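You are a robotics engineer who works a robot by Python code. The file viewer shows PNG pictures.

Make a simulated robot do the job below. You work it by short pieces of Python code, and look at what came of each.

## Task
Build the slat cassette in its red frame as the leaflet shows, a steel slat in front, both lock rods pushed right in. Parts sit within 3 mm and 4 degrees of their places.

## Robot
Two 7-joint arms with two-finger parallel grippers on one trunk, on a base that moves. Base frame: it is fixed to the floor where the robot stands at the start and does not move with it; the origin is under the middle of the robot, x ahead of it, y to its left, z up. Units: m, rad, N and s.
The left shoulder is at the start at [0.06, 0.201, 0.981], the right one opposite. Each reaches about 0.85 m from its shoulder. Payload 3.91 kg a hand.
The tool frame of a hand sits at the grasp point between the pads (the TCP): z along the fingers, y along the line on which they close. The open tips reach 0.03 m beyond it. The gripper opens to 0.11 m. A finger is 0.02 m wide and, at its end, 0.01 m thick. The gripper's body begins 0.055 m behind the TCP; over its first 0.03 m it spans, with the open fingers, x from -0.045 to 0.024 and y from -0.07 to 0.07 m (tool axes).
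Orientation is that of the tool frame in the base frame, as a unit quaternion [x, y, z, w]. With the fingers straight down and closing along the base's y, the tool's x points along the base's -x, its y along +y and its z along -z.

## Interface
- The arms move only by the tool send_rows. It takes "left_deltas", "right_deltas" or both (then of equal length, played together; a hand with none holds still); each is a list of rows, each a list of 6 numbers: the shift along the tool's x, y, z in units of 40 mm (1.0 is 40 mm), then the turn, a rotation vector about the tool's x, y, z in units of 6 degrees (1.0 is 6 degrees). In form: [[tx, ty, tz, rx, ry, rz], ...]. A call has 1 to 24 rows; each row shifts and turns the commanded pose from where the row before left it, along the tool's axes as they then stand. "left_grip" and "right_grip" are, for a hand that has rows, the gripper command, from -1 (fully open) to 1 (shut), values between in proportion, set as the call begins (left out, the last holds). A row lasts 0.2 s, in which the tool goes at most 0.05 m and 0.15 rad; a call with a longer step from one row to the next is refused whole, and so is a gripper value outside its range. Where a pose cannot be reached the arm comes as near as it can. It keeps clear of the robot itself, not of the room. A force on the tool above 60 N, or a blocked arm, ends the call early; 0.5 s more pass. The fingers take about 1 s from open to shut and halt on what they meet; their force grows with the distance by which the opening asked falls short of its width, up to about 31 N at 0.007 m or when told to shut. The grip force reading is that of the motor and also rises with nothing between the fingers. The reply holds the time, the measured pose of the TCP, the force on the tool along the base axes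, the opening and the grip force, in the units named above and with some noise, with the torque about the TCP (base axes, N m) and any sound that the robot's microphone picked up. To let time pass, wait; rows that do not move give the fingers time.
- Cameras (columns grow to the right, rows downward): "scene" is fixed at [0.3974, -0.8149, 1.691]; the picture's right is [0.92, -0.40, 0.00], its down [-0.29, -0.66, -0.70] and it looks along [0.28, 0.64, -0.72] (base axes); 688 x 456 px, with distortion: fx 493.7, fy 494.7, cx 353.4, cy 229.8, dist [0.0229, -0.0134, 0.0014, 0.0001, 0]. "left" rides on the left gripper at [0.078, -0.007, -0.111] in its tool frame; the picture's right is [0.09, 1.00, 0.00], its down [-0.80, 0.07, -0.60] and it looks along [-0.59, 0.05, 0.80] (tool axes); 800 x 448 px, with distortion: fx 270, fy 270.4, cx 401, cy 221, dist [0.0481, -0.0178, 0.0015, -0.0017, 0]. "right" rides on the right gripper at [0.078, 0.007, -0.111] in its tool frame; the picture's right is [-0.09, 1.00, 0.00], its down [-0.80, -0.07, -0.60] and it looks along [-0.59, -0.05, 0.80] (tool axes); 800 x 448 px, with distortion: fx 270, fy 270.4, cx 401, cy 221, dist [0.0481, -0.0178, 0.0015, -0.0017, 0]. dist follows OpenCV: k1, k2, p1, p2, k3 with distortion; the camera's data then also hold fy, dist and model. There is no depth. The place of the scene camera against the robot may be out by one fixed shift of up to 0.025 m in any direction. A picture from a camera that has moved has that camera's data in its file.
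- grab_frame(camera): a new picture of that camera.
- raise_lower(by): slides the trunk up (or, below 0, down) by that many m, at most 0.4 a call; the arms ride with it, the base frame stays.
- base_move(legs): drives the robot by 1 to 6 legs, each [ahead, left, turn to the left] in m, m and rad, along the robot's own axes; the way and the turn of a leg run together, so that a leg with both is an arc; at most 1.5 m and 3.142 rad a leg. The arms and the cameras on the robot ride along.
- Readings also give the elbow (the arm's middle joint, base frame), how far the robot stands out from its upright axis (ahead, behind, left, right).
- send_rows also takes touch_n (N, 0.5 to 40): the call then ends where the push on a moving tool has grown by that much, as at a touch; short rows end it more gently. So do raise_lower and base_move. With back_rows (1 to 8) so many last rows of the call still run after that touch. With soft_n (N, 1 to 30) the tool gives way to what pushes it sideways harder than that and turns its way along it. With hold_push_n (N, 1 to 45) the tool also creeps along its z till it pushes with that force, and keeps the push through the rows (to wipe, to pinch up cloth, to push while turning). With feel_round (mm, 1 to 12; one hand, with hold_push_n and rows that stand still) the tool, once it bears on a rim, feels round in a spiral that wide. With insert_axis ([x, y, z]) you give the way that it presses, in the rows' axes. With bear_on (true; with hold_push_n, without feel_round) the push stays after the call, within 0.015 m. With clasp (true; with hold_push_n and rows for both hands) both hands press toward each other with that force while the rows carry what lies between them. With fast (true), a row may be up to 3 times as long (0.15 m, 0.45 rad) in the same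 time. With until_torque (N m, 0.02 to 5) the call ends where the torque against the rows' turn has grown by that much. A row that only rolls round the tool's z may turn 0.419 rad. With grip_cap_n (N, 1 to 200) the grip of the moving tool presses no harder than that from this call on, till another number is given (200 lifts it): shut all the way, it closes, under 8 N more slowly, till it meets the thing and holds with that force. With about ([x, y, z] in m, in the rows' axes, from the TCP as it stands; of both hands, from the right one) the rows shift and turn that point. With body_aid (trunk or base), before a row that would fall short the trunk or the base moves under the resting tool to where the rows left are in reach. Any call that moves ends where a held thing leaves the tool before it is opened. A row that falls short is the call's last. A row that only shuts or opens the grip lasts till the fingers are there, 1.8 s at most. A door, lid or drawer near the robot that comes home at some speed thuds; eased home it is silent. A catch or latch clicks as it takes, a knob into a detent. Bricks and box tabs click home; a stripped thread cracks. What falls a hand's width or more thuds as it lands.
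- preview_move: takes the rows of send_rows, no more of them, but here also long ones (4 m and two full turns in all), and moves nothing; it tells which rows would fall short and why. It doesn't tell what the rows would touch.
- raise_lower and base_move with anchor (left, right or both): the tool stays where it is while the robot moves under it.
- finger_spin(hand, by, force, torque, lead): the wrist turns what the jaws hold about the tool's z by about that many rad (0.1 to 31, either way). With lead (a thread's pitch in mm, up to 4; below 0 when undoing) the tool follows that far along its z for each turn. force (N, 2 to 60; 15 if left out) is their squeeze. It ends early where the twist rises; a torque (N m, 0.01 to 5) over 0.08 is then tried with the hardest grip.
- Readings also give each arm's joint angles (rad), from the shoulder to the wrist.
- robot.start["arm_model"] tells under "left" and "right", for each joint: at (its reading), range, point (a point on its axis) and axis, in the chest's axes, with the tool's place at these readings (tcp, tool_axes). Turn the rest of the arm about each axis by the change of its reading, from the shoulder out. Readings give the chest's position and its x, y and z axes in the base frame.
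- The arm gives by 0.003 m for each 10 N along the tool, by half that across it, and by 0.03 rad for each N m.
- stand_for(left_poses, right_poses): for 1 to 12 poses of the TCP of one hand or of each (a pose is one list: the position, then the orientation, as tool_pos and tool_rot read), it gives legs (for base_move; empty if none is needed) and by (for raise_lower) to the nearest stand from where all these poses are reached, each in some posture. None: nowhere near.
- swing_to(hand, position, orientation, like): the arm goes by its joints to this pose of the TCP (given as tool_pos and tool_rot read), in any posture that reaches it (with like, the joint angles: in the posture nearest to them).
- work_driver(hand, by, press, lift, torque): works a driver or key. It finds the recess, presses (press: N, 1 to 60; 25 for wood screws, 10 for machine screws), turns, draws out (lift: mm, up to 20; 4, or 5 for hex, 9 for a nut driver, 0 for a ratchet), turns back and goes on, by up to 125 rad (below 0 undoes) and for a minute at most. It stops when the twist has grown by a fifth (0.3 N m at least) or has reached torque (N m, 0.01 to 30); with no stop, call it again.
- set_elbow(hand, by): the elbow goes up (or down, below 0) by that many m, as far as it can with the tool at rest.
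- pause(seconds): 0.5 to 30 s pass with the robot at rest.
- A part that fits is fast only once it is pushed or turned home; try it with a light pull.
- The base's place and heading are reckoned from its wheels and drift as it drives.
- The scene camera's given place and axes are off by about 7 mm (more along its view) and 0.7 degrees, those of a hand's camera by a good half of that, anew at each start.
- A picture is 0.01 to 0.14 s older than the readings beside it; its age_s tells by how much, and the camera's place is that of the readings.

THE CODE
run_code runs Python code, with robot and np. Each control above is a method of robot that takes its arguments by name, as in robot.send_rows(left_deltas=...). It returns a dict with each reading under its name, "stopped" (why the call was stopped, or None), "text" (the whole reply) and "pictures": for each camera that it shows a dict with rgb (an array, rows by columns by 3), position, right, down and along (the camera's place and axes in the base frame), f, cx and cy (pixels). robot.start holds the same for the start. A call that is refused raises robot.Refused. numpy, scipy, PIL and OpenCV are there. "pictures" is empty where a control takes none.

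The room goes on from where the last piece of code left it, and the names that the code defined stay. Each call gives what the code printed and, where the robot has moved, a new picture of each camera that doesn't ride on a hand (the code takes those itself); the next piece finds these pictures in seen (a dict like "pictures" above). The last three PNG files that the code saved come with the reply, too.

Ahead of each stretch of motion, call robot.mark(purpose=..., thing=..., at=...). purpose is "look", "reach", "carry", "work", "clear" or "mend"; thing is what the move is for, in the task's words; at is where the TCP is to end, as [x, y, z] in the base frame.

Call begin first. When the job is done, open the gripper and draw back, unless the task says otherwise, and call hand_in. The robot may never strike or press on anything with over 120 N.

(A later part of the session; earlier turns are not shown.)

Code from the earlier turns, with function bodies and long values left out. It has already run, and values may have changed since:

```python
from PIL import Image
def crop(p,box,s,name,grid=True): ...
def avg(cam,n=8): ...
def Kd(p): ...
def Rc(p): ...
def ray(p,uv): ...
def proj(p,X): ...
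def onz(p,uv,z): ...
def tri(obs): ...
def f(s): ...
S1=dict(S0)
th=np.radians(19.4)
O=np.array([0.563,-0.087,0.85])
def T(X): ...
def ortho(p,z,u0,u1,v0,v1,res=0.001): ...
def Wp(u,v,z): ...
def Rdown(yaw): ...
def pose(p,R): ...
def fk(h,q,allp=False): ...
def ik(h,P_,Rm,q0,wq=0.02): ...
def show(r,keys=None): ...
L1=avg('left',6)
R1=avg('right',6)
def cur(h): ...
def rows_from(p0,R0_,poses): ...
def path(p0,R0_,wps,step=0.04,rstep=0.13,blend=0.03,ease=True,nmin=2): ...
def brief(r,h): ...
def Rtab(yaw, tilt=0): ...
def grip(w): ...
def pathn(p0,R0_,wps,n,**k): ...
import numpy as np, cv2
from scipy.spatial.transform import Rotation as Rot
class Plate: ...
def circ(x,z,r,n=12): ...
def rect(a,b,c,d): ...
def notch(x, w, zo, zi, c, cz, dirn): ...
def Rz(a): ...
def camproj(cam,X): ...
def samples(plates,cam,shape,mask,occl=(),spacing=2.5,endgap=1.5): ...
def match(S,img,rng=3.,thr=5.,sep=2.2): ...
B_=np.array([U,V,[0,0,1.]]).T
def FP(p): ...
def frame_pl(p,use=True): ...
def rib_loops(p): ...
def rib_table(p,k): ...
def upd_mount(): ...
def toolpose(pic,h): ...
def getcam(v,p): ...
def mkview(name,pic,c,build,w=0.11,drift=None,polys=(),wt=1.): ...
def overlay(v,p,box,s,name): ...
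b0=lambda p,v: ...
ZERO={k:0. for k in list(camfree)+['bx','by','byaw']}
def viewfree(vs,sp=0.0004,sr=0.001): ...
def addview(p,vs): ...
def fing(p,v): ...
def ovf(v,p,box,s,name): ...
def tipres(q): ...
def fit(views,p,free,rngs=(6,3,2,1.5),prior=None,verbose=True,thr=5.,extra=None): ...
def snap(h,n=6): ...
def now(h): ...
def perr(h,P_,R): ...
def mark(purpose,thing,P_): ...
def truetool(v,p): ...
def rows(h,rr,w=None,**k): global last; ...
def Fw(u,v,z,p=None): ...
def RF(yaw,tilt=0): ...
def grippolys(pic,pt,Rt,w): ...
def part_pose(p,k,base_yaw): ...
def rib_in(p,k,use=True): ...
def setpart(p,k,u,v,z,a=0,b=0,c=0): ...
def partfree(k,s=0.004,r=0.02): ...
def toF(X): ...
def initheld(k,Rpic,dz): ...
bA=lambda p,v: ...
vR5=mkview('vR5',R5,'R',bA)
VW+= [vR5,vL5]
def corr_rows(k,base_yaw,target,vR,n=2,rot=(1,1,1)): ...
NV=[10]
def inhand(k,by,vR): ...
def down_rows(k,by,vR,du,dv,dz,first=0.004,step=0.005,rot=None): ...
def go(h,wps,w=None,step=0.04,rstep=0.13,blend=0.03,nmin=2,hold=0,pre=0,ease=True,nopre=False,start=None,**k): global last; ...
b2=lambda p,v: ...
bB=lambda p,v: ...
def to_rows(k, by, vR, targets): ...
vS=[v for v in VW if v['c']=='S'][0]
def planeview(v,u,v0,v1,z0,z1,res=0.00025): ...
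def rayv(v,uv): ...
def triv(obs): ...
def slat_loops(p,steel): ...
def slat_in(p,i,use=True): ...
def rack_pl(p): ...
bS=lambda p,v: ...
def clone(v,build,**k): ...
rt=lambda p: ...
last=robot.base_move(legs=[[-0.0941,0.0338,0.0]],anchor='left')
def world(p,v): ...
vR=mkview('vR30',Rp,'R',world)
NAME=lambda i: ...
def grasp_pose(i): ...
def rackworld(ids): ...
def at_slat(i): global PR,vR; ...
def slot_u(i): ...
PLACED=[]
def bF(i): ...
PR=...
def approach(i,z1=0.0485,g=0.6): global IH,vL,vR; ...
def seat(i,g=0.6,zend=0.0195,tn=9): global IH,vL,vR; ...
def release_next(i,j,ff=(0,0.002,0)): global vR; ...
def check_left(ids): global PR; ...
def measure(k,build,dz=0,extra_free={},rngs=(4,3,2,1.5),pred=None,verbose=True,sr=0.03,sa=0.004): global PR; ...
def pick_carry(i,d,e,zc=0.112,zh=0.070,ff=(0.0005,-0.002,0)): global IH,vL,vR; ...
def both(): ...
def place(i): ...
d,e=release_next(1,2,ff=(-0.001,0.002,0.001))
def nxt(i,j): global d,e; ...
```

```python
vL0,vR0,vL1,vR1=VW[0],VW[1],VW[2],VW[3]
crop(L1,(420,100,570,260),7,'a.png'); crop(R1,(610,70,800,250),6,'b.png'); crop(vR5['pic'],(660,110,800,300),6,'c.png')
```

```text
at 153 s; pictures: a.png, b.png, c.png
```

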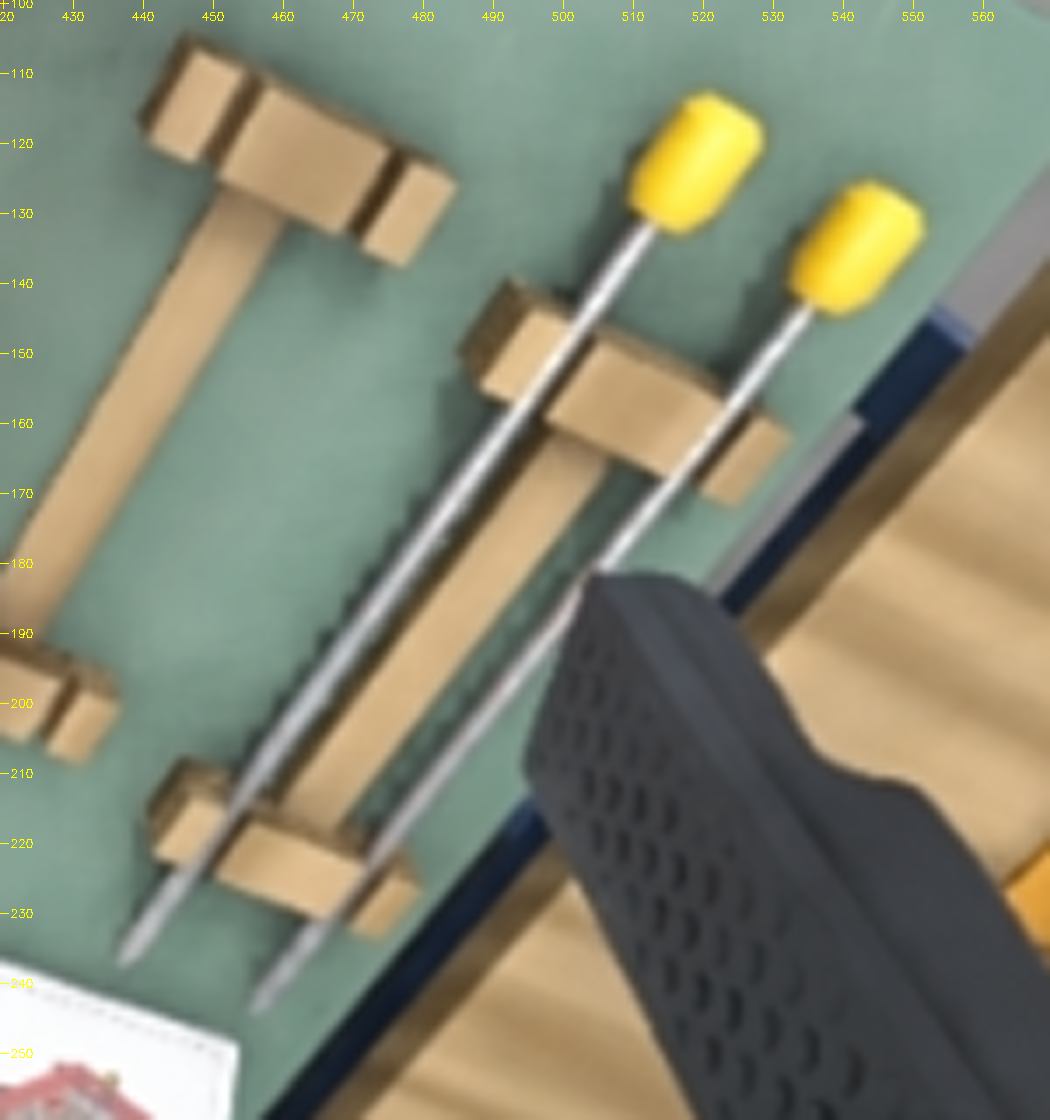

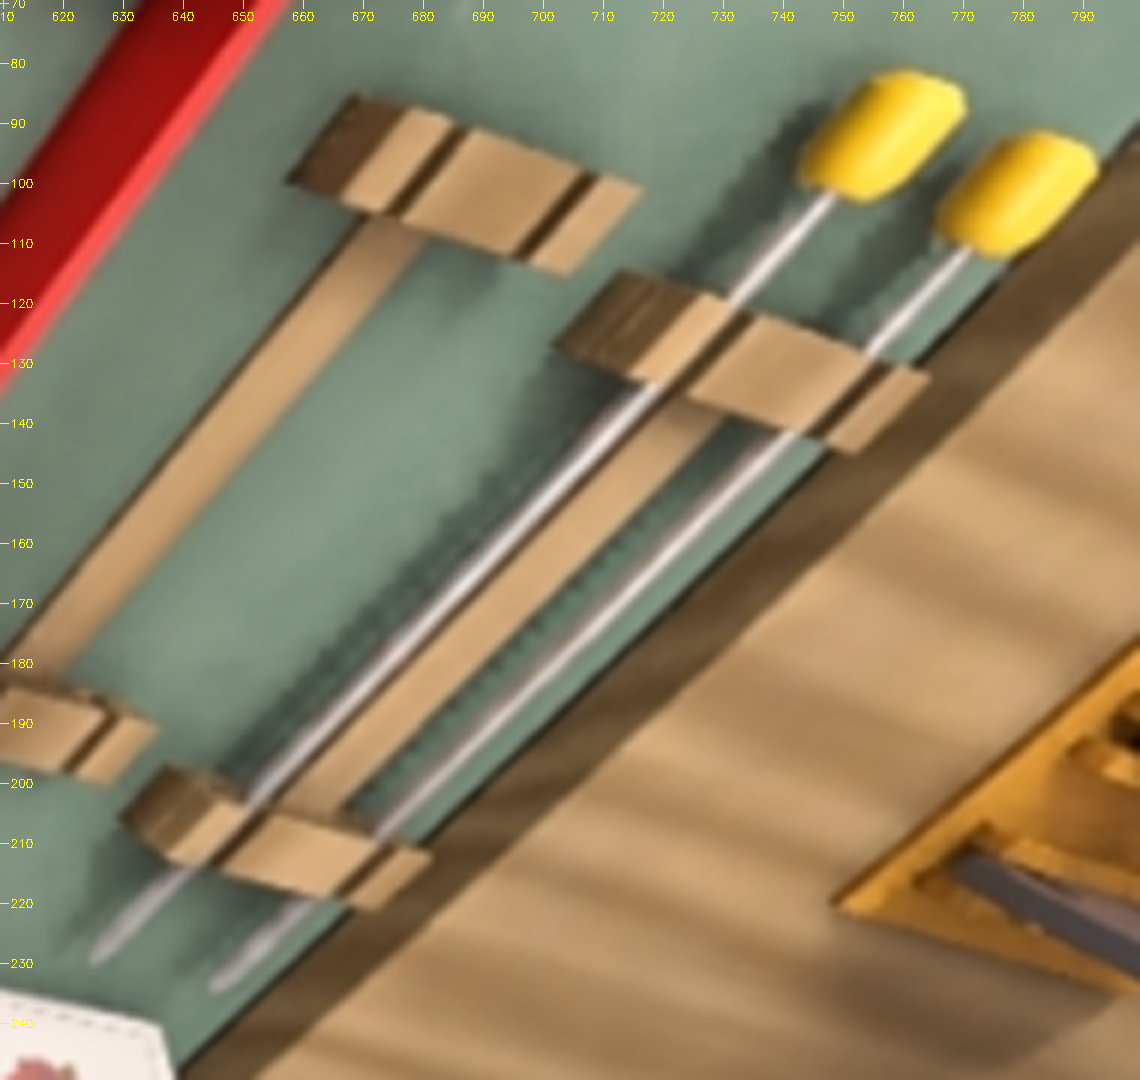

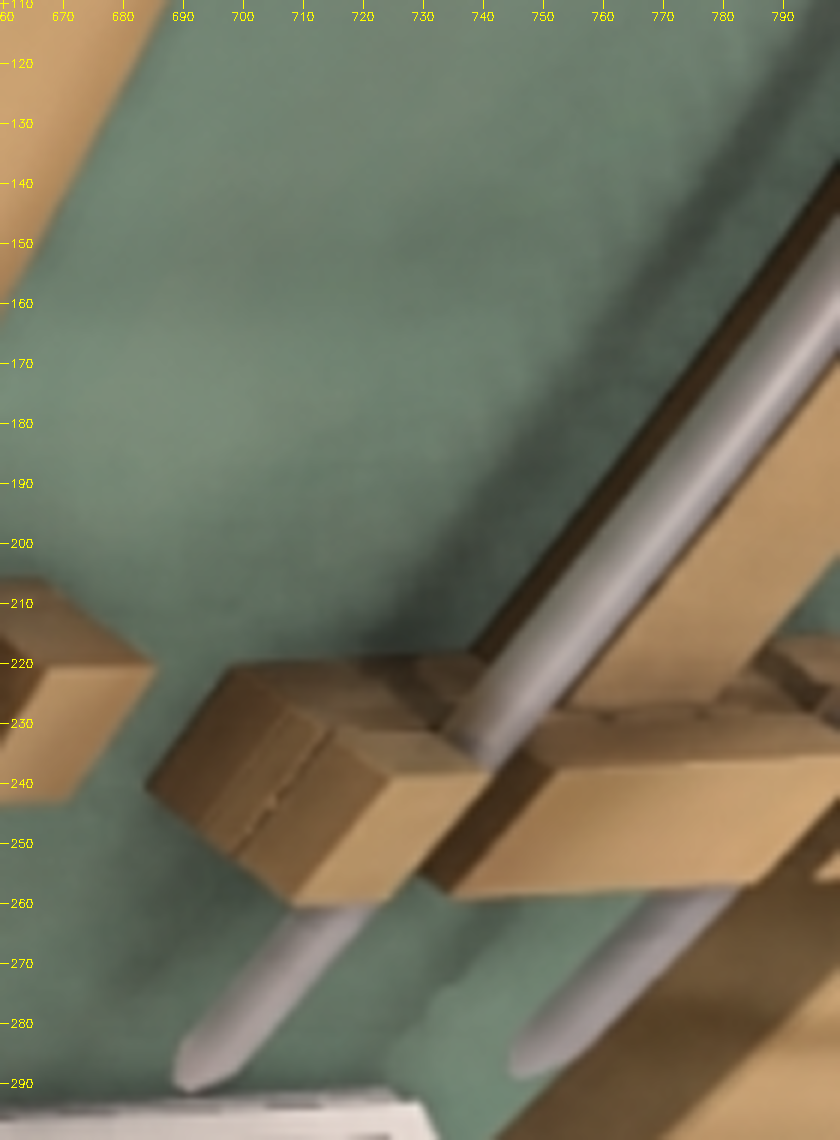

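```python
print('tip1',triv([(vL1,(437,237.2)),(vR1,(625,229.8)),(vS,(304,113.8)),(vR5,(690,290))]))
print('tip2',triv([(vL1,(455.7,244)),(vR1,(645,234.5)),(vS,(291,105.6)),(vR5,(745.5,288))]))
print('h1',triv([(vL1,(519,122.8)),(vR1,(756.5,92)),(vS,(204.2,162.9)),(vL0,(515,144.7))]))
print('h2',triv([(vL1,(542,135)),(vR1,(779,101.8)),(vS,(192.2,152.5)),(vL0,(554.7,135))]))
print('j1',triv([(vL1,(512.7,131.5)),(vR1,(748,101.5))]))
print('hend',triv([(vL1,(524.3,115.3)),(vL0,(515.3,135)),(vS,(199.5,164.5))]))
print('rest near top',triv([(vL1,(488.3,154.3)),(vR1,(714,132.5))]),triv([(vL1,(532.5,162)),(vR1,(764.3,132.5))]))
print('rest far top',triv([(vL1,(442,222)),(vR1,(637,213)),(vR5,(708,260.5))]),triv([(vL1,(479.3,226)),(vR1,(681.3,212.3))]))
print('wood table corner',triv([(vL1,(575,132.3)),(vL0,(603,89))]), 'green corner',triv([(vL1,(580,111)),(vL0,(587,75))]))
print('leaflet',triv([(vS,(296.5,104.5)),(vL1,(453.5,248.7)),(vR1,(636,240.5))]))
```

```text
tip1 (array([343.5, 389.1,  21.7]), [array([-0. , -0.1]), array([-0.2,  0.1]), array([-0.2, -0.1]), array([-0.1, -0. ])])
tip2 (array([342.7, 448.4,  22.3]), [array([-0.1, -0.1]), array([0. , 0.1]), array([ 0. , -0.1]), array([-0. , -0.3])])
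h1 (array([  6.7, 389.9,  21.3]), [array([-0.1,  0.2]), array([0. , 0.2]), array([-0.2, -0. ]), array([-0.3, -0.2])])
h2 (array([  6.8, 450. ,  21.5]), [array([-0.3,  0.2]), array([0.1, 0.2]), array([-0.2, -0. ]), array([-0.3, -0.3])])
j1 (array([ 24.9, 389. ,  22.2]), [array([ 0.1, -0.4]), array([-0.1,  0.4])])
hend (array([ -8.9, 389.3,  23.5]), [array([-0.1,  0.7]), array([-0.6,  0.8]), array([-0.8,  0.4])])
rest near top (array([ 87.5, 371.1,  27.8]), [array([-0.1,  0.5]), array([ 0.1, -0.5])]) (array([ 60.5, 469.6,  28.2]), [array([ 0., -0.]), array([-0.,  0.])])
rest far top (array([289.4, 372.6,  27.7]), [array([-0. ,  0.1]), array([0.2, 0. ]), array([-0.5, -0.2])]) (array([259.1, 467.1,  29.6]), [array([-0. ,  0.3]), array([-0. , -0.3])])
wood table corner (array([-24.8, 543.8, -29.6]), [array([-0.4, -0.4]), array([0.9, 0.2])]) green corner (array([-62.3, 499.1,  -0.5]), [array([-0. , -0.1]), array([0.1, 0. ])])
leaflet (array([374. , 463.7,   4.8]), [array([-0.1,  0.1]), array([-0.1,  0.2]), array([ 0. , -0.1])])
at 153 s; pictures: none, as the robot has not moved
```

```python
def simulate(sh,shz,phi,tilt,q0):
    c,s_=np.cos(phi),np.sin(phi); ctr=np.array(sh)-np.array([[c,-s_],[s_,c]])@np.array([0.059,-0.201])
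    Rb=Rot.from_euler('z',th+phi); cb=Fw(ctr[0],ctr[1],shz); q=np.array(q0); Rm=(Rb.inv()*RF(0,tilt)).as_matrix()
    way=[('pre',(-0.05,0.39,0.12)),('P1',(-0.006,0.39,0.033)),('up',(-0.01,0.39,0.08)),('back',(-0.365,0.3,0.07)),('Ls',(-0.365,0.122,0.058)),('Lm',(-0.2,0.122,0.058)),('Le',(-0.031,0.122,0.058)),('out',(-0.09,0.122,0.1)),('P2',(-0.006,0.45,0.033)),('up',(-0.01,0.45,0.08)),('back',(-0.39,0.2,0.07)),('Rs',(-0.365,-0.122,0.058)),('Rm',(-0.2,-0.122,0.058)),('Re',(-0.031,-0.122,0.058))]
    prev=np.array(way[0][1])
    for n,w in way:
        for f in np.linspace(0,1,7)[1:]:
            P_=Rb.inv().apply(Fw(*(prev+(np.array(w)-prev)*f))-cb); q,e=ik('right',P_,Rm,q)
        prev=np.array(w); pts_=fk('right',q,True)[2]
        print('%4s'%n,q.round(2),round(e,4),'elbow',toF(Rb.apply(pts_[3])+cb).round(2),'d',np.linalg.norm(pts_[5]-pts_[1]).round(3))
    print('centre',ctr)
print(toF([*last['robot x, y, heading'][:2],0.85]),last['robot x, y, heading'][2]-th-PR['fyaw'])
simulate((-0.675,0.18),0.0,np.radians(20),43,last['right_joint angles'])
```

```text
[-0.3853 -0.0801  0.0006] 0.3473829438571479
 pre [-0.24  0.75 -0.04  0.84 -0.75  1.    0.67] 0.0 elbow [-0.45  0.23  0.25] d 0.593
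  P1 [-0.16  0.9  -0.06  0.81 -0.76  0.85  0.7 ] 0.0 elbow [-0.42  0.24  0.21] d 0.598
  up [-0.18  0.88 -0.03  0.7  -0.73  0.97  0.63] 0.0 elbow [-0.42  0.24  0.22] d 0.61
back [-0.56 -0.11  0.    2.18 -1.08  0.99  1.37] 0.0 elbow [-0.66  0.04  0.31] d 0.302
  Ls [-0.46 -0.58 -0.41  2.27 -1.05  0.86  0.75] 0.0 elbow [-0.77 -0.04  0.24] d 0.275
  Lm [-0.5   0.03 -0.81  1.82 -0.55  0.47  0.31] 0.0 elbow [-0.63  0.08  0.32] d 0.398
  Le [ 0.02  0.54 -0.49  1.14  0.02  0.62 -0.12] 0.0 elbow [-0.48  0.14  0.27] d 0.548
 out [-0.14  0.34 -0.57  1.32 -0.11  0.64 -0.05] 0.0 elbow [-0.54  0.13  0.3 ] d 0.513
  P2 [-0.39  1.1  -0.65  0.6  -0.14  0.89  0.53] 0.0 elbow [-0.43  0.33  0.18] d 0.621
  up [-0.38  1.09 -0.63  0.45 -0.13  1.03  0.49] 0.0 elbow [-0.43  0.32  0.19] d 0.633
back [-1.11 -0.56 -0.49  2.31 -1.21  1.29  1.22] 0.0 elbow [-0.66 -0.08  0.21] d 0.264
  Rs [-0.92 -1.2  -0.7   1.8  -1.36  1.44  0.08] 0.0 elbow [-0.76 -0.15  0.03] d 0.404
  Rm [-1.38 -1.05 -1.03  1.4  -1.53  1.32  0.08] 0.0 elbow [-0.61 -0.15  0.06] d 0.497
  Re [-2.05 -1.03 -1.29  0.58 -1.66  1.27 -0.22] 0.0 elbow [-0.45 -0.06  0.08] d 0.623
centre [-0.7992  0.3487]
at 153 s; pictures: none, as the robot has not moved
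```

```python
pt,Rt=truetool(vR,PR); up=pt.copy(); up[2]=Fw(0,0,0.135)[2]
TILT=43.
mark('clear','copper slat',Fw(0.273,0,0.165)); rows('right',[[0]*6],w=0.018); PLACED.append(7)
go('right',[(up,Rt),(Fw(0.283,-0.03,0.165),RF(0,TILT))],step=0.035,rstep=0.135,blend=0.012,start=(pt,Rt))
v=check_left(range(8)); overlay(v,PR,(255,0,595,260),4,'a.png')
```

```text
t 154.4 stop None T [ 0.272  -0.0047  0.0779] F [0.2, -0.2, -0.1] M [0.02, -0.03, 0.0] w 0.0178 gf 0.0 q [0.024, 1.173, 0.291, 0.871, -0.661, 1.234, -0.862] chest z 1.1188 {'left_mean force': [0.06, 0.03, 0.02], 'right_mean force': [-1.17, -0.05, -2.23]}
t 158.1 stop None T [ 0.28   -0.0344  0.1602] F [0.0, -0.6, 0.2] M [0.0, -0.01, -0.01] w 0.0178 gf 0.0 q [-0.602, 0.897, -0.665, 1.569, -0.836, 0.265, 1.274] chest z 1.1185 {}
 rows 16 err [-1.51  0.46 -4.39] [-4.5  4.3  5.1]
vL79:n1568,0.11 
s0u=35.42(0.49) s0v=0.21(0.68) s0z=23.85(1.57) s0a=3.29(9.86) s0b=-0.68(5.85) s0c=-1.88(2.56) s1u=103.36(0.43) s1v=0.31(0.70) s1z=23.10(2.87) s1a=-0.70(14.75) s1b=-2.29(7.60) s1c=-0.78(2.71) s2u=171.23(0.41) s2v=0.28(0.69) s2z=23.64(2.06) s2a=-0.64(12.52) s2b=-2.41(6.69) s2c=0.56(2.45) s3u=239.20(0.53) s3v=0.31(0.67) s3z=23.53(1.71) s3a=0.22(11.52) s3b=-6.56(7.33) s3c=-1.11(2.84) s4u=68.84(0.40) s4v=0.28(0.69) s4z=24.08(1.88) s4a=-1.00(10.90) s4b=-4.91(5.87) s4c=-1.10(2.56) s5u=136.75(0.36) s5v=0.31(0.70) s5z=23.02(2.67) s5a=0.41(13.83) s5b=1.09(7.27) s5c=-0.82(2.70) s6u=205.43(0.46) s6v=0.33(0.68) s6z=23.65(1.49) s6a=0.01(9.02) s6b=-0.86(7.77) s6c=-1.59(2.81) s7u=273.58(0.66) s7v=0.44(0.65) s7z=23.55(1.85) s7a=0.91(10.44) s7b=-7.16(10.90) s7c=-2.41(3.07)
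at 158 s; pictures: scene, a.png
```

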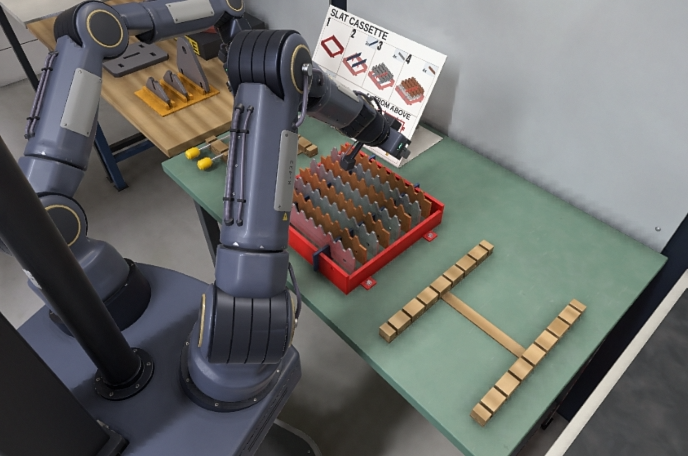

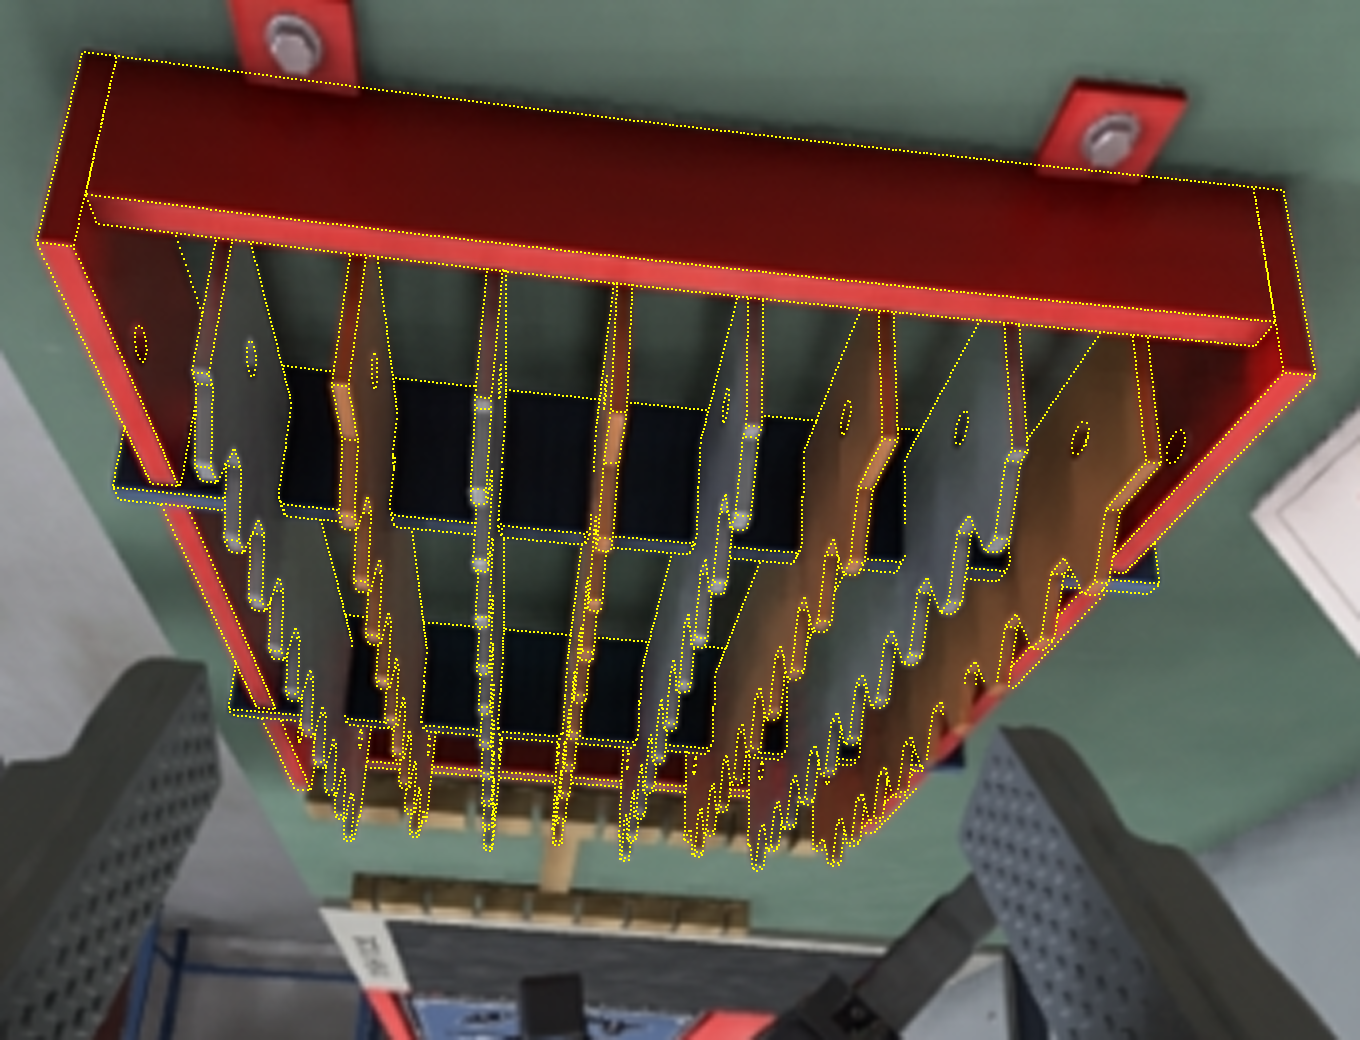

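```python
mark('reach','lock rod',Fw(-0.125,0.40,0.16))
last=robot.base_move(legs=[[-0.235,0.546,0.0]]); brief(last,'right'); brief(last,'left'); print(toF([*last['robot x, y, heading'][:2],0.85]),last['robot x, y, heading'][2]-th)
if last['stopped'] is None:
    last=robot.raise_lower(by=-0.265,anchor='right'); brief(last,'right'); brief(last,'left'); print(last['text'])
Rp=snap('right'); crop(Rp,(0,0,800,300),1.8,'a.png')
```

```text
t 161.7 stop None T [-0.1198  0.3941  0.16  ] F [-0.4, 0.3, 0.1] M [0.01, -0.02, 0.0] w 0.0178 gf 0.0 q [-0.604, 0.899, -0.665, 1.569, -0.836, 0.265, 1.274] chest z 1.1181 {}
t 161.7 stop None T [-0.2715  0.6684  0.229 ] F [0.6, 0.4, -0.6] M [-0.03, 0.0, -0.01] w 0.1101 gf 0.0 q [0.023, 0.932, 0.093, 0.857, 0.175, 1.546, -1.861] chest z 1.1181 {}
[-0.7884  0.3467  0.0006] 0.34640612511310015
t 166.2 stop None T [-0.1214  0.3942  0.1611] F [0.0, -1.1, 0.2] M [0.03, -0.01, 0.05] w 0.0178 gf 0.0 q [-0.569, 0.557, -0.37, 1.114, -0.62, 0.986, 0.724] chest z 0.8535 {}
t 166.2 stop None T [-0.2697  0.6668 -0.0355] F [-0.5, 0.4, -0.3] M [0.01, -0.01, 0.04] w 0.1101 gf 0.1 q [0.023, 0.937, 0.093, 0.855, 0.175, 1.546, -1.861] chest z 0.8535 {}
clock: 166.2
left_tool_pos: [0.0871, 0.4524, 0.8145]
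left_tool_rot: [0.549, 0.777, -0.179, 0.251]
left_ft_force: [-0.5, 0.4, -0.3]
left_wrist_torque: [0.01, -0.01, 0.04]
left_gripper_width: 0.1101
left_grip_force: 0.1
left_joint angles: [0.023, 0.937, 0.093, 0.855, 0.175, 1.546, -1.861]
left_elbow: [-0.217, 0.4005, 1.0429]
right_tool_pos: [0.3176, 0.2445, 1.0111]
right_tool_rot: [-0.161, 0.917, 0.059, 0.361]
right_ft_force: [0.0, -1.1, 0.2]
right_wrist_torque: [0.03, -0.01, 0.05]
right_gripper_width: 0.0178
right_grip_force: 0.0
right_joint angles: [-0.569, 0.557, -0.37, 1.114, -0.62, 0.986, 0.724]
right_elbow: [-0.0014, -0.0524, 1.1563]
trunk travel left (down, up): [-0.297, 0.293]
robot x, y, heading: [-0.2964, -0.0246, 0.685]
stands out: [0.683, 0.287, 0.343, 0.297]
chest position: [-0.296, -0.0234, 0.8535]
chest axes: [[0.7742, 0.6329, -0.0026], [-0.6329, 0.7742, -0.0002], [0.0019, 0.0018, 1.0]]
at 166 s; pictures: scene, a.png
```

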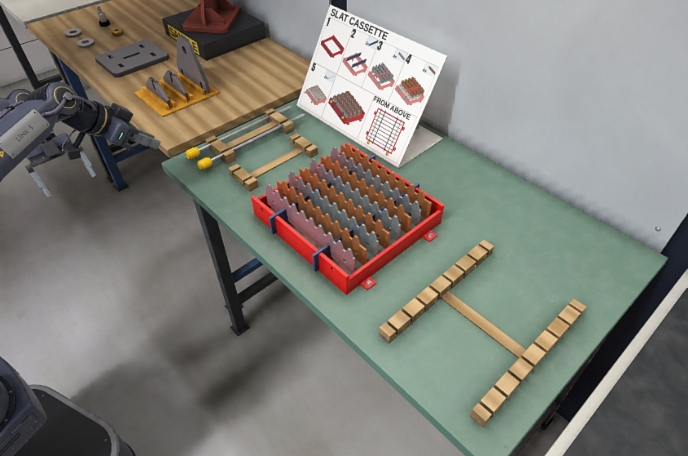

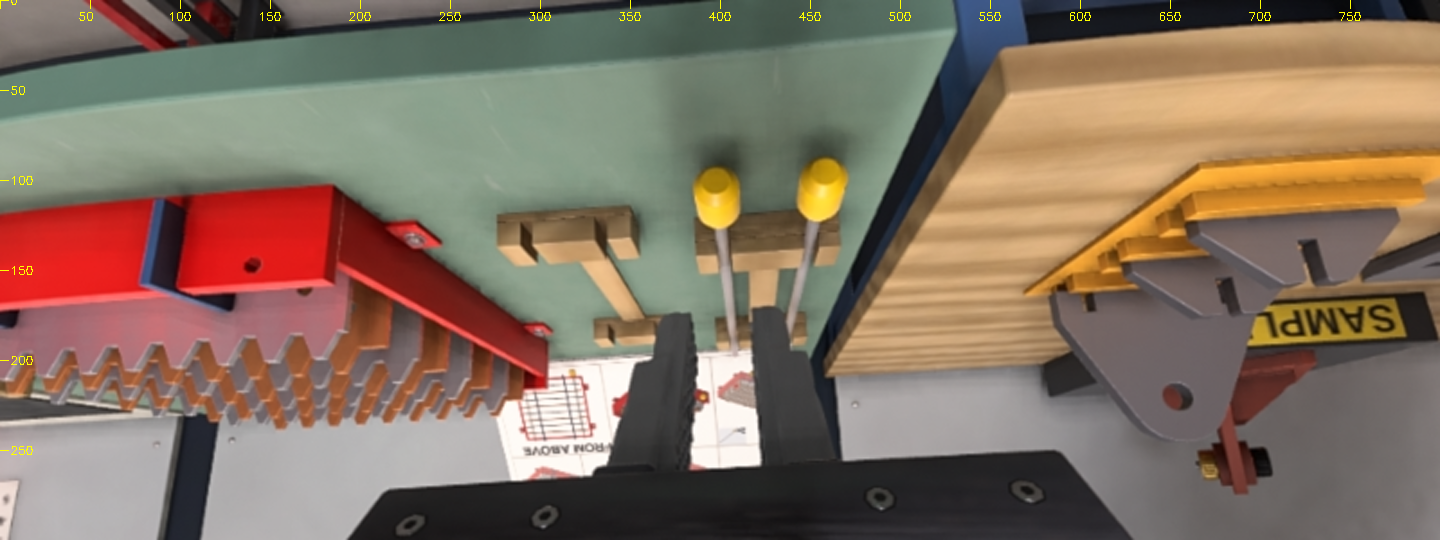

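```python
class Rod:
    # origin at the knob's front face, axis = M[:,0]
    def __init__(s,p,M,o,C,use=True):
        s.M=M; s.p=o; s.C=C; s.use=use; s.q=p
        s.prof=[(-p['kl'],p['kr']-p['kc']),(-p['kl']+p['kc'],p['kr']),(-p['kc'],p['kr']),(0,p['kr']-p['kc']),(0,p['rr']),(p['rl']-p['rt'],p['rr']),(p['rl'],p['r0'])]
    def edges(s):
        c=(s.C-s.p)@s.M; rho=np.hypot(c[1],c[2]); a0=np.arctan2(c[2],c[1]); E=[]
        for i in (1,4,5):
            (x0,r0),(x1,r1)=s.prof[i],s.prof[i+1]; rc=r0+(r1-r0)*(c[0]-x0)/(x1-x0); da=np.arccos(np.clip(rc/rho,-1,1))
            for a in (a0+da,a0-da):
                n=6 if i==4 else 1
                for k in range(n):
                    f0,f1=k/n,(k+1)/n
                    E.append([[x0+(x1-x0)*f,(r0+(r1-r0)*f)*np.cos(a),(r0+(r1-r0)*f)*np.sin(a)] for f in (f0,f1)])
        for i in (0,1,2,3):
            x,r=s.prof[i]; aa=np.linspace(0,2*np.pi,13)
            for a,b in zip(aa[:-1],aa[1:]): E.append([[x,r*1.01*np.cos(a),r*1.01*np.sin(a)],[x,r*1.01*np.cos(b),r*1.01*np.sin(b)]])
        return np.array(E)@s.M.T+s.p
    def hides(s,C,X):
        c=(C-s.p)@s.M; d=(X-s.p)@s.M-c; out=np.zeros(len(X),bool)
        xs,rs=np.array(s.prof).T; xs=xs+np.arange(len(xs))*1e-9
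        A=(d[:,1:]**2).sum(1); Bq=(d[:,1:]*c[1:]).sum(1); Cq=(c[1:]**2).sum()-s.q['kr']**2; D=Bq*Bq-A*Cq; ok=D>0
        sq=np.sqrt(np.maximum(D,0)); t0=np.clip((-Bq-sq)/A,0,1); t1=np.clip((-Bq+sq)/A,0,1); ok&=t1>t0
        if ok.any():
            tt=t0[ok,None]+(t1-t0)[ok,None]*np.linspace(0,1,80); q=c+d[ok,None]*tt[...,None]
            out[ok]=(np.hypot(q[...,1],q[...,2])<np.interp(q[...,0],xs,rs,left=0,right=0)*0.95).any(1)
        return out
PR.update(kl=0.036,kr=0.013,kc=0.003,rr=0.004,rl=0.320,rt=0.008,r0=0.0015)
setpart(PR,'P',0.0248,0.3895,0.0215,0,0,-0.001); setpart(PR,'Q',0.0248,0.4497,0.0215,0,0,-0.003)
def rod_in(p,k,v): M,o=part_pose(p,k,0); return Rod(p,M,o,getcam(v,p)[0])
def rest_pl(p):
    M,o=FP(p); ol=[(0.371,0),(0.469,0),(0.469,0.028)]+notch(0.4495,0.009,0.028,0.0175,0,0.001,-1)+notch(0.3895,0.009,0.028,0.0175,0,0.001,-1)+[(0.371,0.028)]
    return [Plate('rest',[ol],0.028,M@Rz(np.pi/2),o+M[:,0]*u,False) for u in (0.074,0.275)]
bRod=lambda p,v:[rod_in(p,'P',v),rod_in(p,'Q',v)]+rest_pl(p)
VR=[clone(v,bRod) for v in (vL0,vR0,vL1,vR1,vS,vR5)]
FRD=dict(kl=.002,kr=.001,kc=.001,rr=.0005,rl=.001,Pu=.001,Pv=.001,Pz=.001,Pb=.003,Pc=.004,Qu=.001,Qv=.001,Qz=.001,Qb=.003,Qc=.004)
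PR=fit(VR,PR,FRD,rngs=(2,1.5,1.5))
a=overlay(VR[0],PR,(490,110,580,290),5,None); b=overlay(VR[5],PR,(660,120,800,300),5,None); Image.fromarray(np.hstack([a,b])).save('a.png')
PRold=dict(PR)
def cassette(p,v=None): return frame_pl(p)+[rib_in(p,'A'),rib_in(p,'B')]+[slat_in(p,i) for i in range(8)]
bAll=lambda p,v: cassette(p)+bRod(p,v)
vR=mkview('vR100',Rp,'R',bAll); addview(PR,[vR]); overlay(vR,PR,(0,70,520,260),2.8,'b.png')
```

```text
vL0:n69,0.33 vR0:n80,0.38 vL1:n137,0.20 vR1:n272,0.60 vS0:n118,0.17 vR5:n159,0.75 
kl=35.12(0.83) kr=12.68(0.22) kc=3.28(0.78) rr=3.45(0.08) rl=320.09(0.90) Pu=25.15(0.77) Pv=389.70(0.40) Pz=21.00(0.41) Pb=-1.47(1.89) Pc=-1.16(2.28) Qu=25.06(0.77) Qv=449.78(0.42) Qz=21.30(0.50) Qb=-2.29(1.87) Qc=-3.04(2.49)
at 166 s; pictures: a.png, b.png
```

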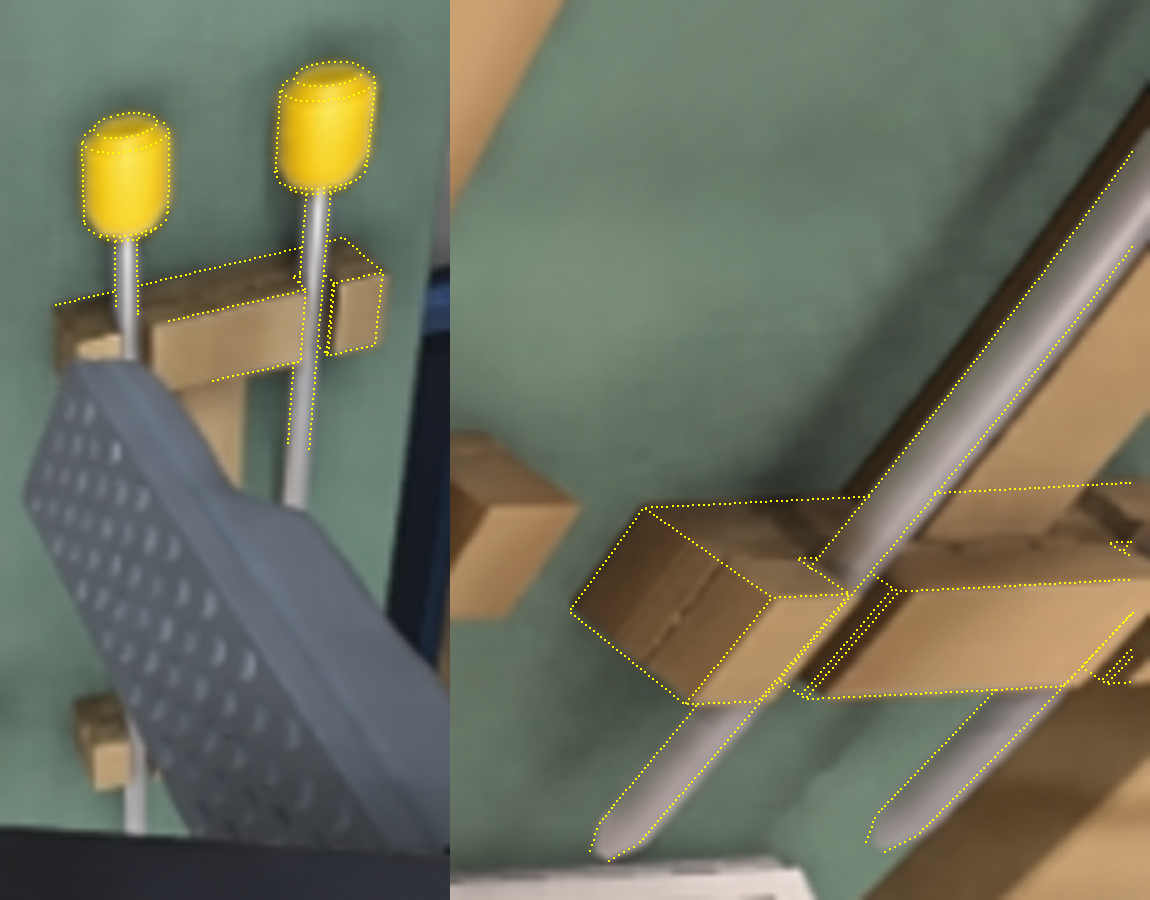

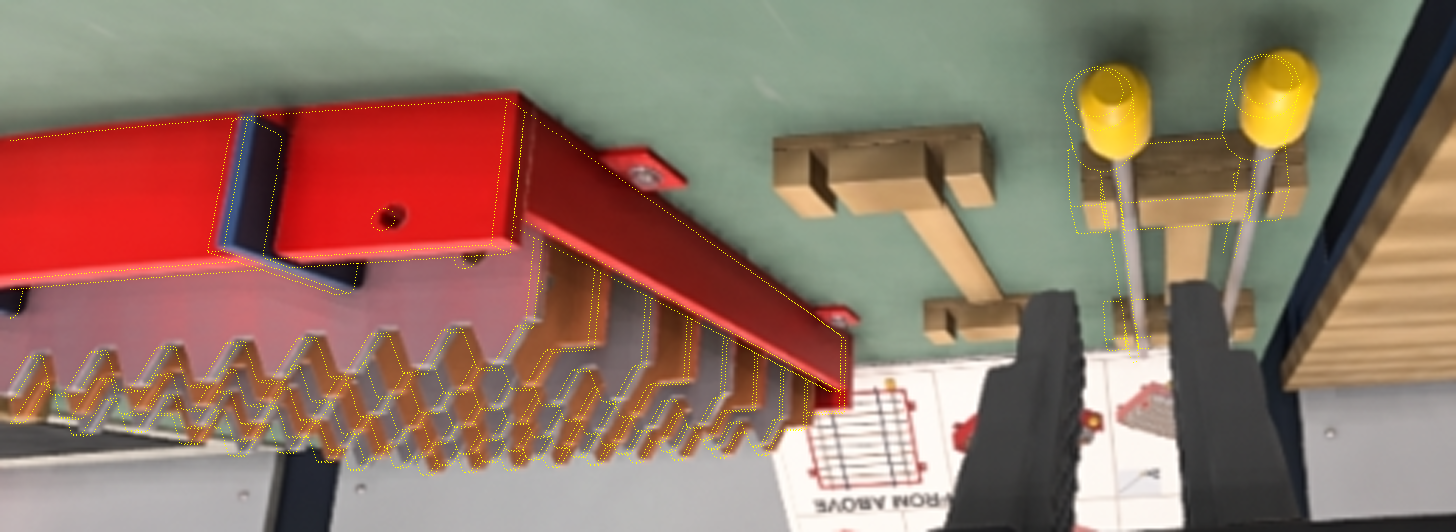

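```python
PR['fv']+=0.004; PR['rr']=0.0035; PR['r0']=0.001
FF=dict(fu=.005,fv=.005,fyaw=.01,fz=.001)
PR=fit([vR],PR,dict(FF,**viewfree([vR],0.0005,0.0012)),rngs=(4,3,2,1.5),prior=ZERO)
vR100=vR
overlay(vR,PR,(0,70,520,260),2.8,'b.png')
# scene camera: carry its pose along with the frame's change, then refit
def scene_view(name,build,n=8):
    p=avg('scene',n); p['position']=S1['position'].copy(); return mkview(name,p,'S',build,drift='c')
Mo,oo=FP(PRold); Mn,on=FP(PR); dy=PR['fyaw']-PRold['fyaw']; sh_=on-(Rz(dy)@(oo-O)+O)
PR.update(cx=sh_[0],cy=sh_[1],cyaw=dy)
vS2=scene_view('vS2',bAll); PR=fit([vS2],PR,{'S%d'%k:(0.002 if k<3 else 0.002) for k in range(6)},rngs=(2,1.5))
overlay(vS2,PR,(175,100,450,300),5,'a.png')
pt,Rt=truetool(vR,PR); print(toF(pt),(Rt*RF(0,TILT).inv()).as_rotvec()@B_)
```

```text
vR100:n954,0.25 
fu=-4.33(0.71) fv=2.09(0.62) fyaw=1.66(1.36) fz=-1.12(0.53)
vS2:n512,0.10 
S0=-10.90(1.25) S1=-5.92(1.22) S2=-21.21(1.11) S3=-7.60(1.05) S4=11.87(1.12) S5=7.09(1.04)
[-0.1162  0.3929  0.1615] [-0.0068  0.003   0.0065]
at 166 s; pictures: b.png, a.png
```

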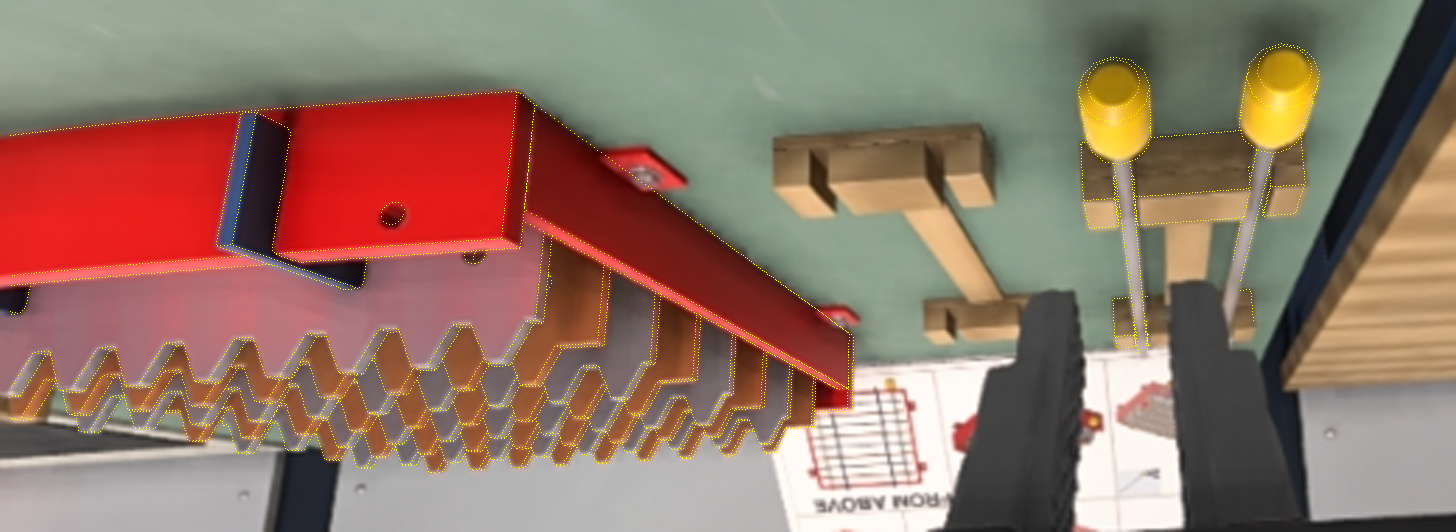

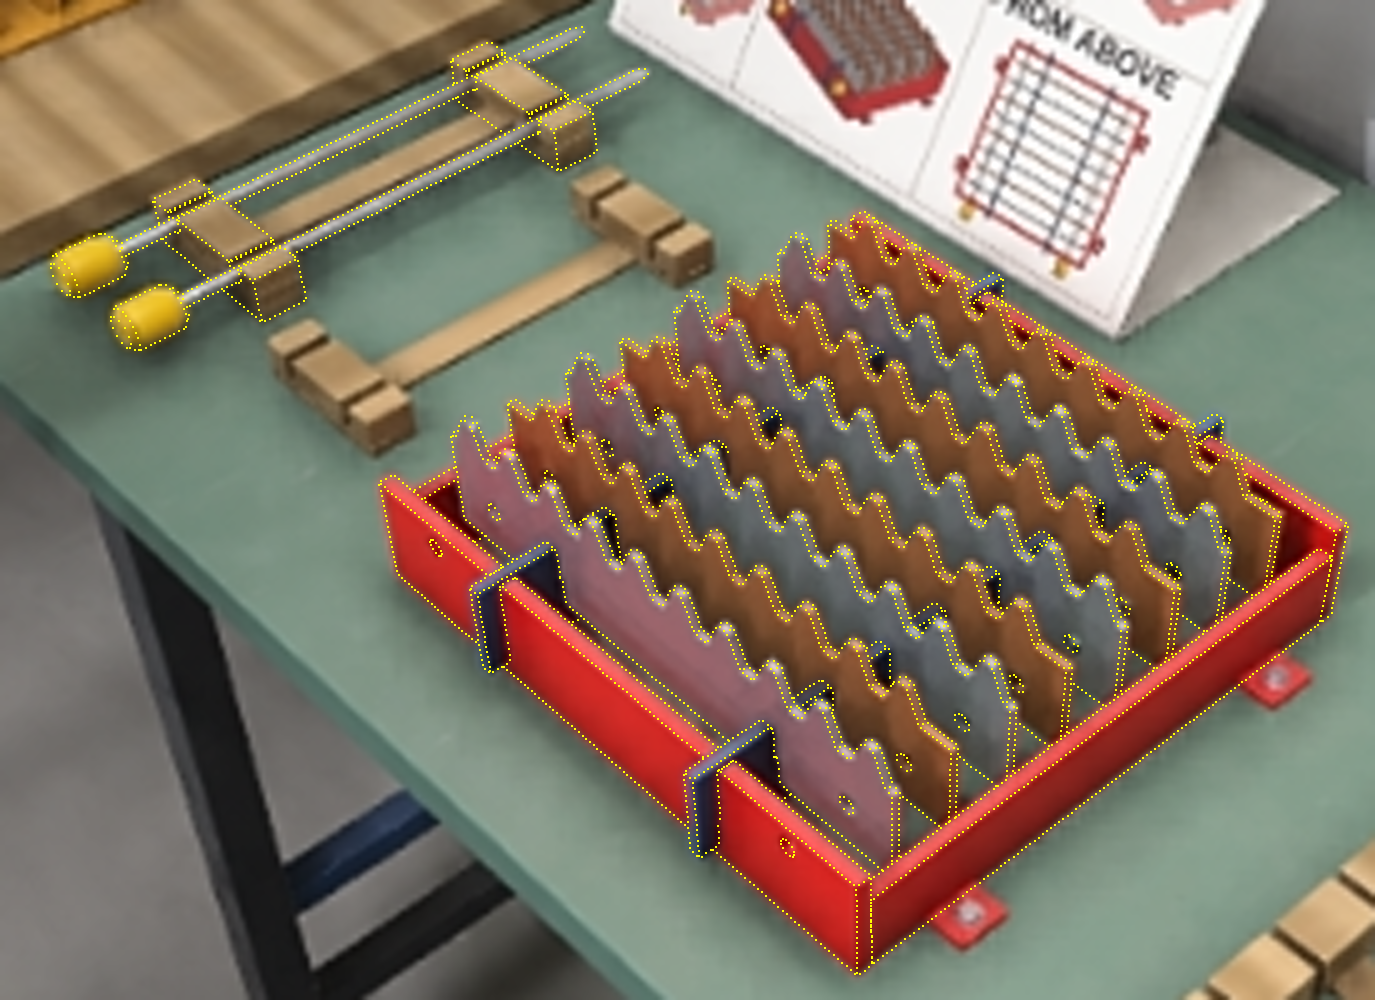

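```python
def rod_G(k): return Fw(PR[k+'u']-0.031,PR[k+'v'],0.0345)
def rview(build,rngs=(4,3,2,1.5),free={},off=(0,0,0),verbose=True,s=0.0012):
    global PR
    Rp=snap('right',6); NV[0]=max(NV[0]+1,101); v=mkview('vR%d'%NV[0],Rp,'R',build); addview(PR,[v])
    PR=fit([v],PR,dict(free,**viewfree([v],s,0.002)),rngs=rngs,prior=ZERO,verbose=verbose)
    print('view off',np.array([PR[v['name']+'_%d'%k] for k in range(6)])*1e3)
    pt,Rt=truetool(v,PR); print('tool',toF(pt)*1e3,(Rt*RF(0,TILT).inv()).as_rotvec()@B_*1e3)
    return v
G=rod_G('P'); mark('reach','lock rod',G)
go('right',[(G+B_@np.array([-0.012,0,0.04]),RF(0,TILT)),(G+[0,0,0.003],RF(0,TILT))],w=0.046,step=0.03,blend=0.02,hold=1,start=(pt,Rt))
vR=rview(bAll); overlay(vR,PR,(0,100,600,290),2.4,'a.png'); print('G',toF(G)*1e3)
```

```text
t 167.9 stop None T [-0.0102  0.3906  0.0325] F [-0.6, -0.3, -1.2] M [0.03, 0.0, 0.02] w 0.0458 gf 0.0 q [-0.298, 0.876, -0.332, 0.902, -0.529, 0.764, 0.646] chest z 0.8535 {}
 rows 8 err [ 0.99 -1.07 -2.22] [-6.4  2.2  3.6]
vR101:n676,0.39 

view off [-1.3266  0.0797 -1.0808 -2.9398 -0.4945  2.3147]
tool [ -6.0855 389.3764  34.1536] [-9.3193  2.7183  5.8851]
G [ -5.8543 389.7048  34.5   ]
at 168 s; pictures: scene, a.png
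```

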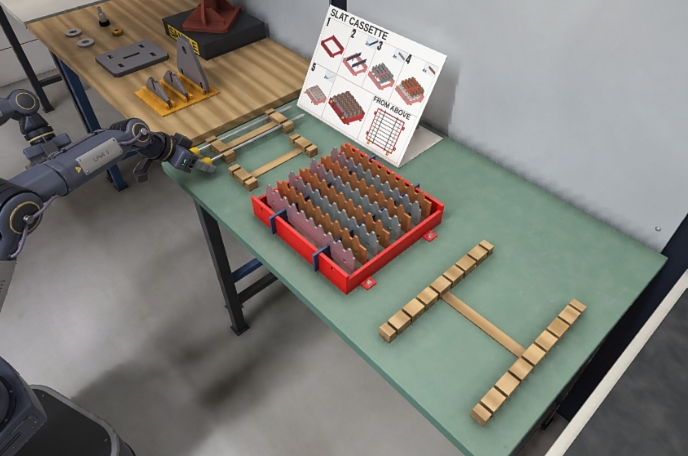

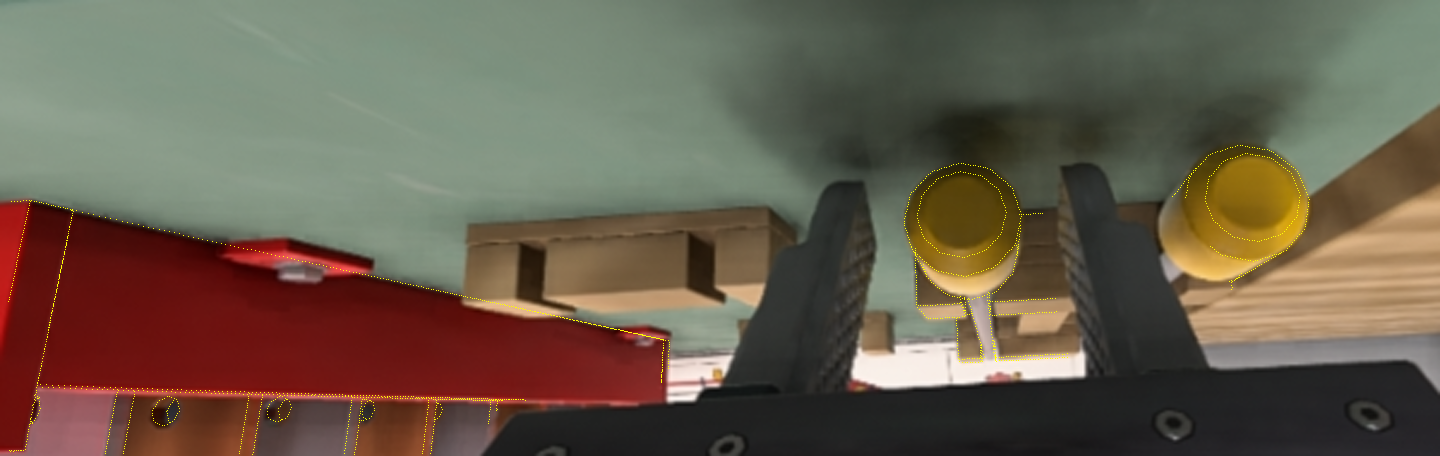

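```python
def wrows(v,targets):
    pt,Rt=truetool(v,PR); return rows_from(pt,Rt,targets)
pt,Rt=truetool(vR,PR); Mf,_=FP(PR)
R1_=Rot.from_rotvec(Mf@np.array([0.003,0,-0.0035]))*Rt; p1=pt+Mf@np.array([0,0.0003,0])
mark('reach','lock rod',G)
rows('right',rows_from(pt,Rt,[(p1,R1_)])+[[0]*6]*2,w=0)
Rg=snap('right'); print(last['right_gripper_width'])
mark('carry','lock rod',Fw(-0.36,0.122,0.06))
rows('right',rows_from(p1,R1_,[(p1+[0,0,z],R1_) for z in (0.005,0.015,0.026,0.032)])+[[0]*6]*2)
Rh=snap('right'); Sh=avg('scene',6)
def cr(p,box,s): x0,y0,x1,y1=box; return cv2.resize(np.ascontiguousarray(p['rgb'][y0:y1,x0:x1]),None,fx=s,fy=s,interpolation=cv2.INTER_CUBIC)
Image.fromarray(np.hstack([cr(Rg,(350,160,460,280),6),cr(Rh,(350,160,460,280),6)])).save('a.png'); crop(Sh,(150,80,330,200),7,'b.png')
```

```text
t 168.9 stop None T [-0.0105  0.3909  0.0329] F [-1.4, -0.1, 1.0] M [0.02, 0.12, 0.01] w 0.0247 gf 31.2 q [-0.302, 0.876, -0.335, 0.904, -0.529, 0.763, 0.656] chest z 0.8535 {'left_mean force': [0.17, -0.19, 0.13], 'right_mean force': [0.11, 0.04, 0.14]}
0.0247
t 170.2 stop None T [-0.0109  0.3906  0.0695] F [0.0, -0.2, -0.9] M [-0.04, 0.13, -0.02] w 0.0247 gf 30.7 q [-0.304, 0.862, -0.314, 0.82, -0.51, 0.859, 0.606] chest z 0.8535 {'left_mean force': [-0.04, 0.26, 0.05], 'right_mean force': [0.26, -0.01, -1.4]}
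at 170 s; pictures: scene, a.png, b.png
```

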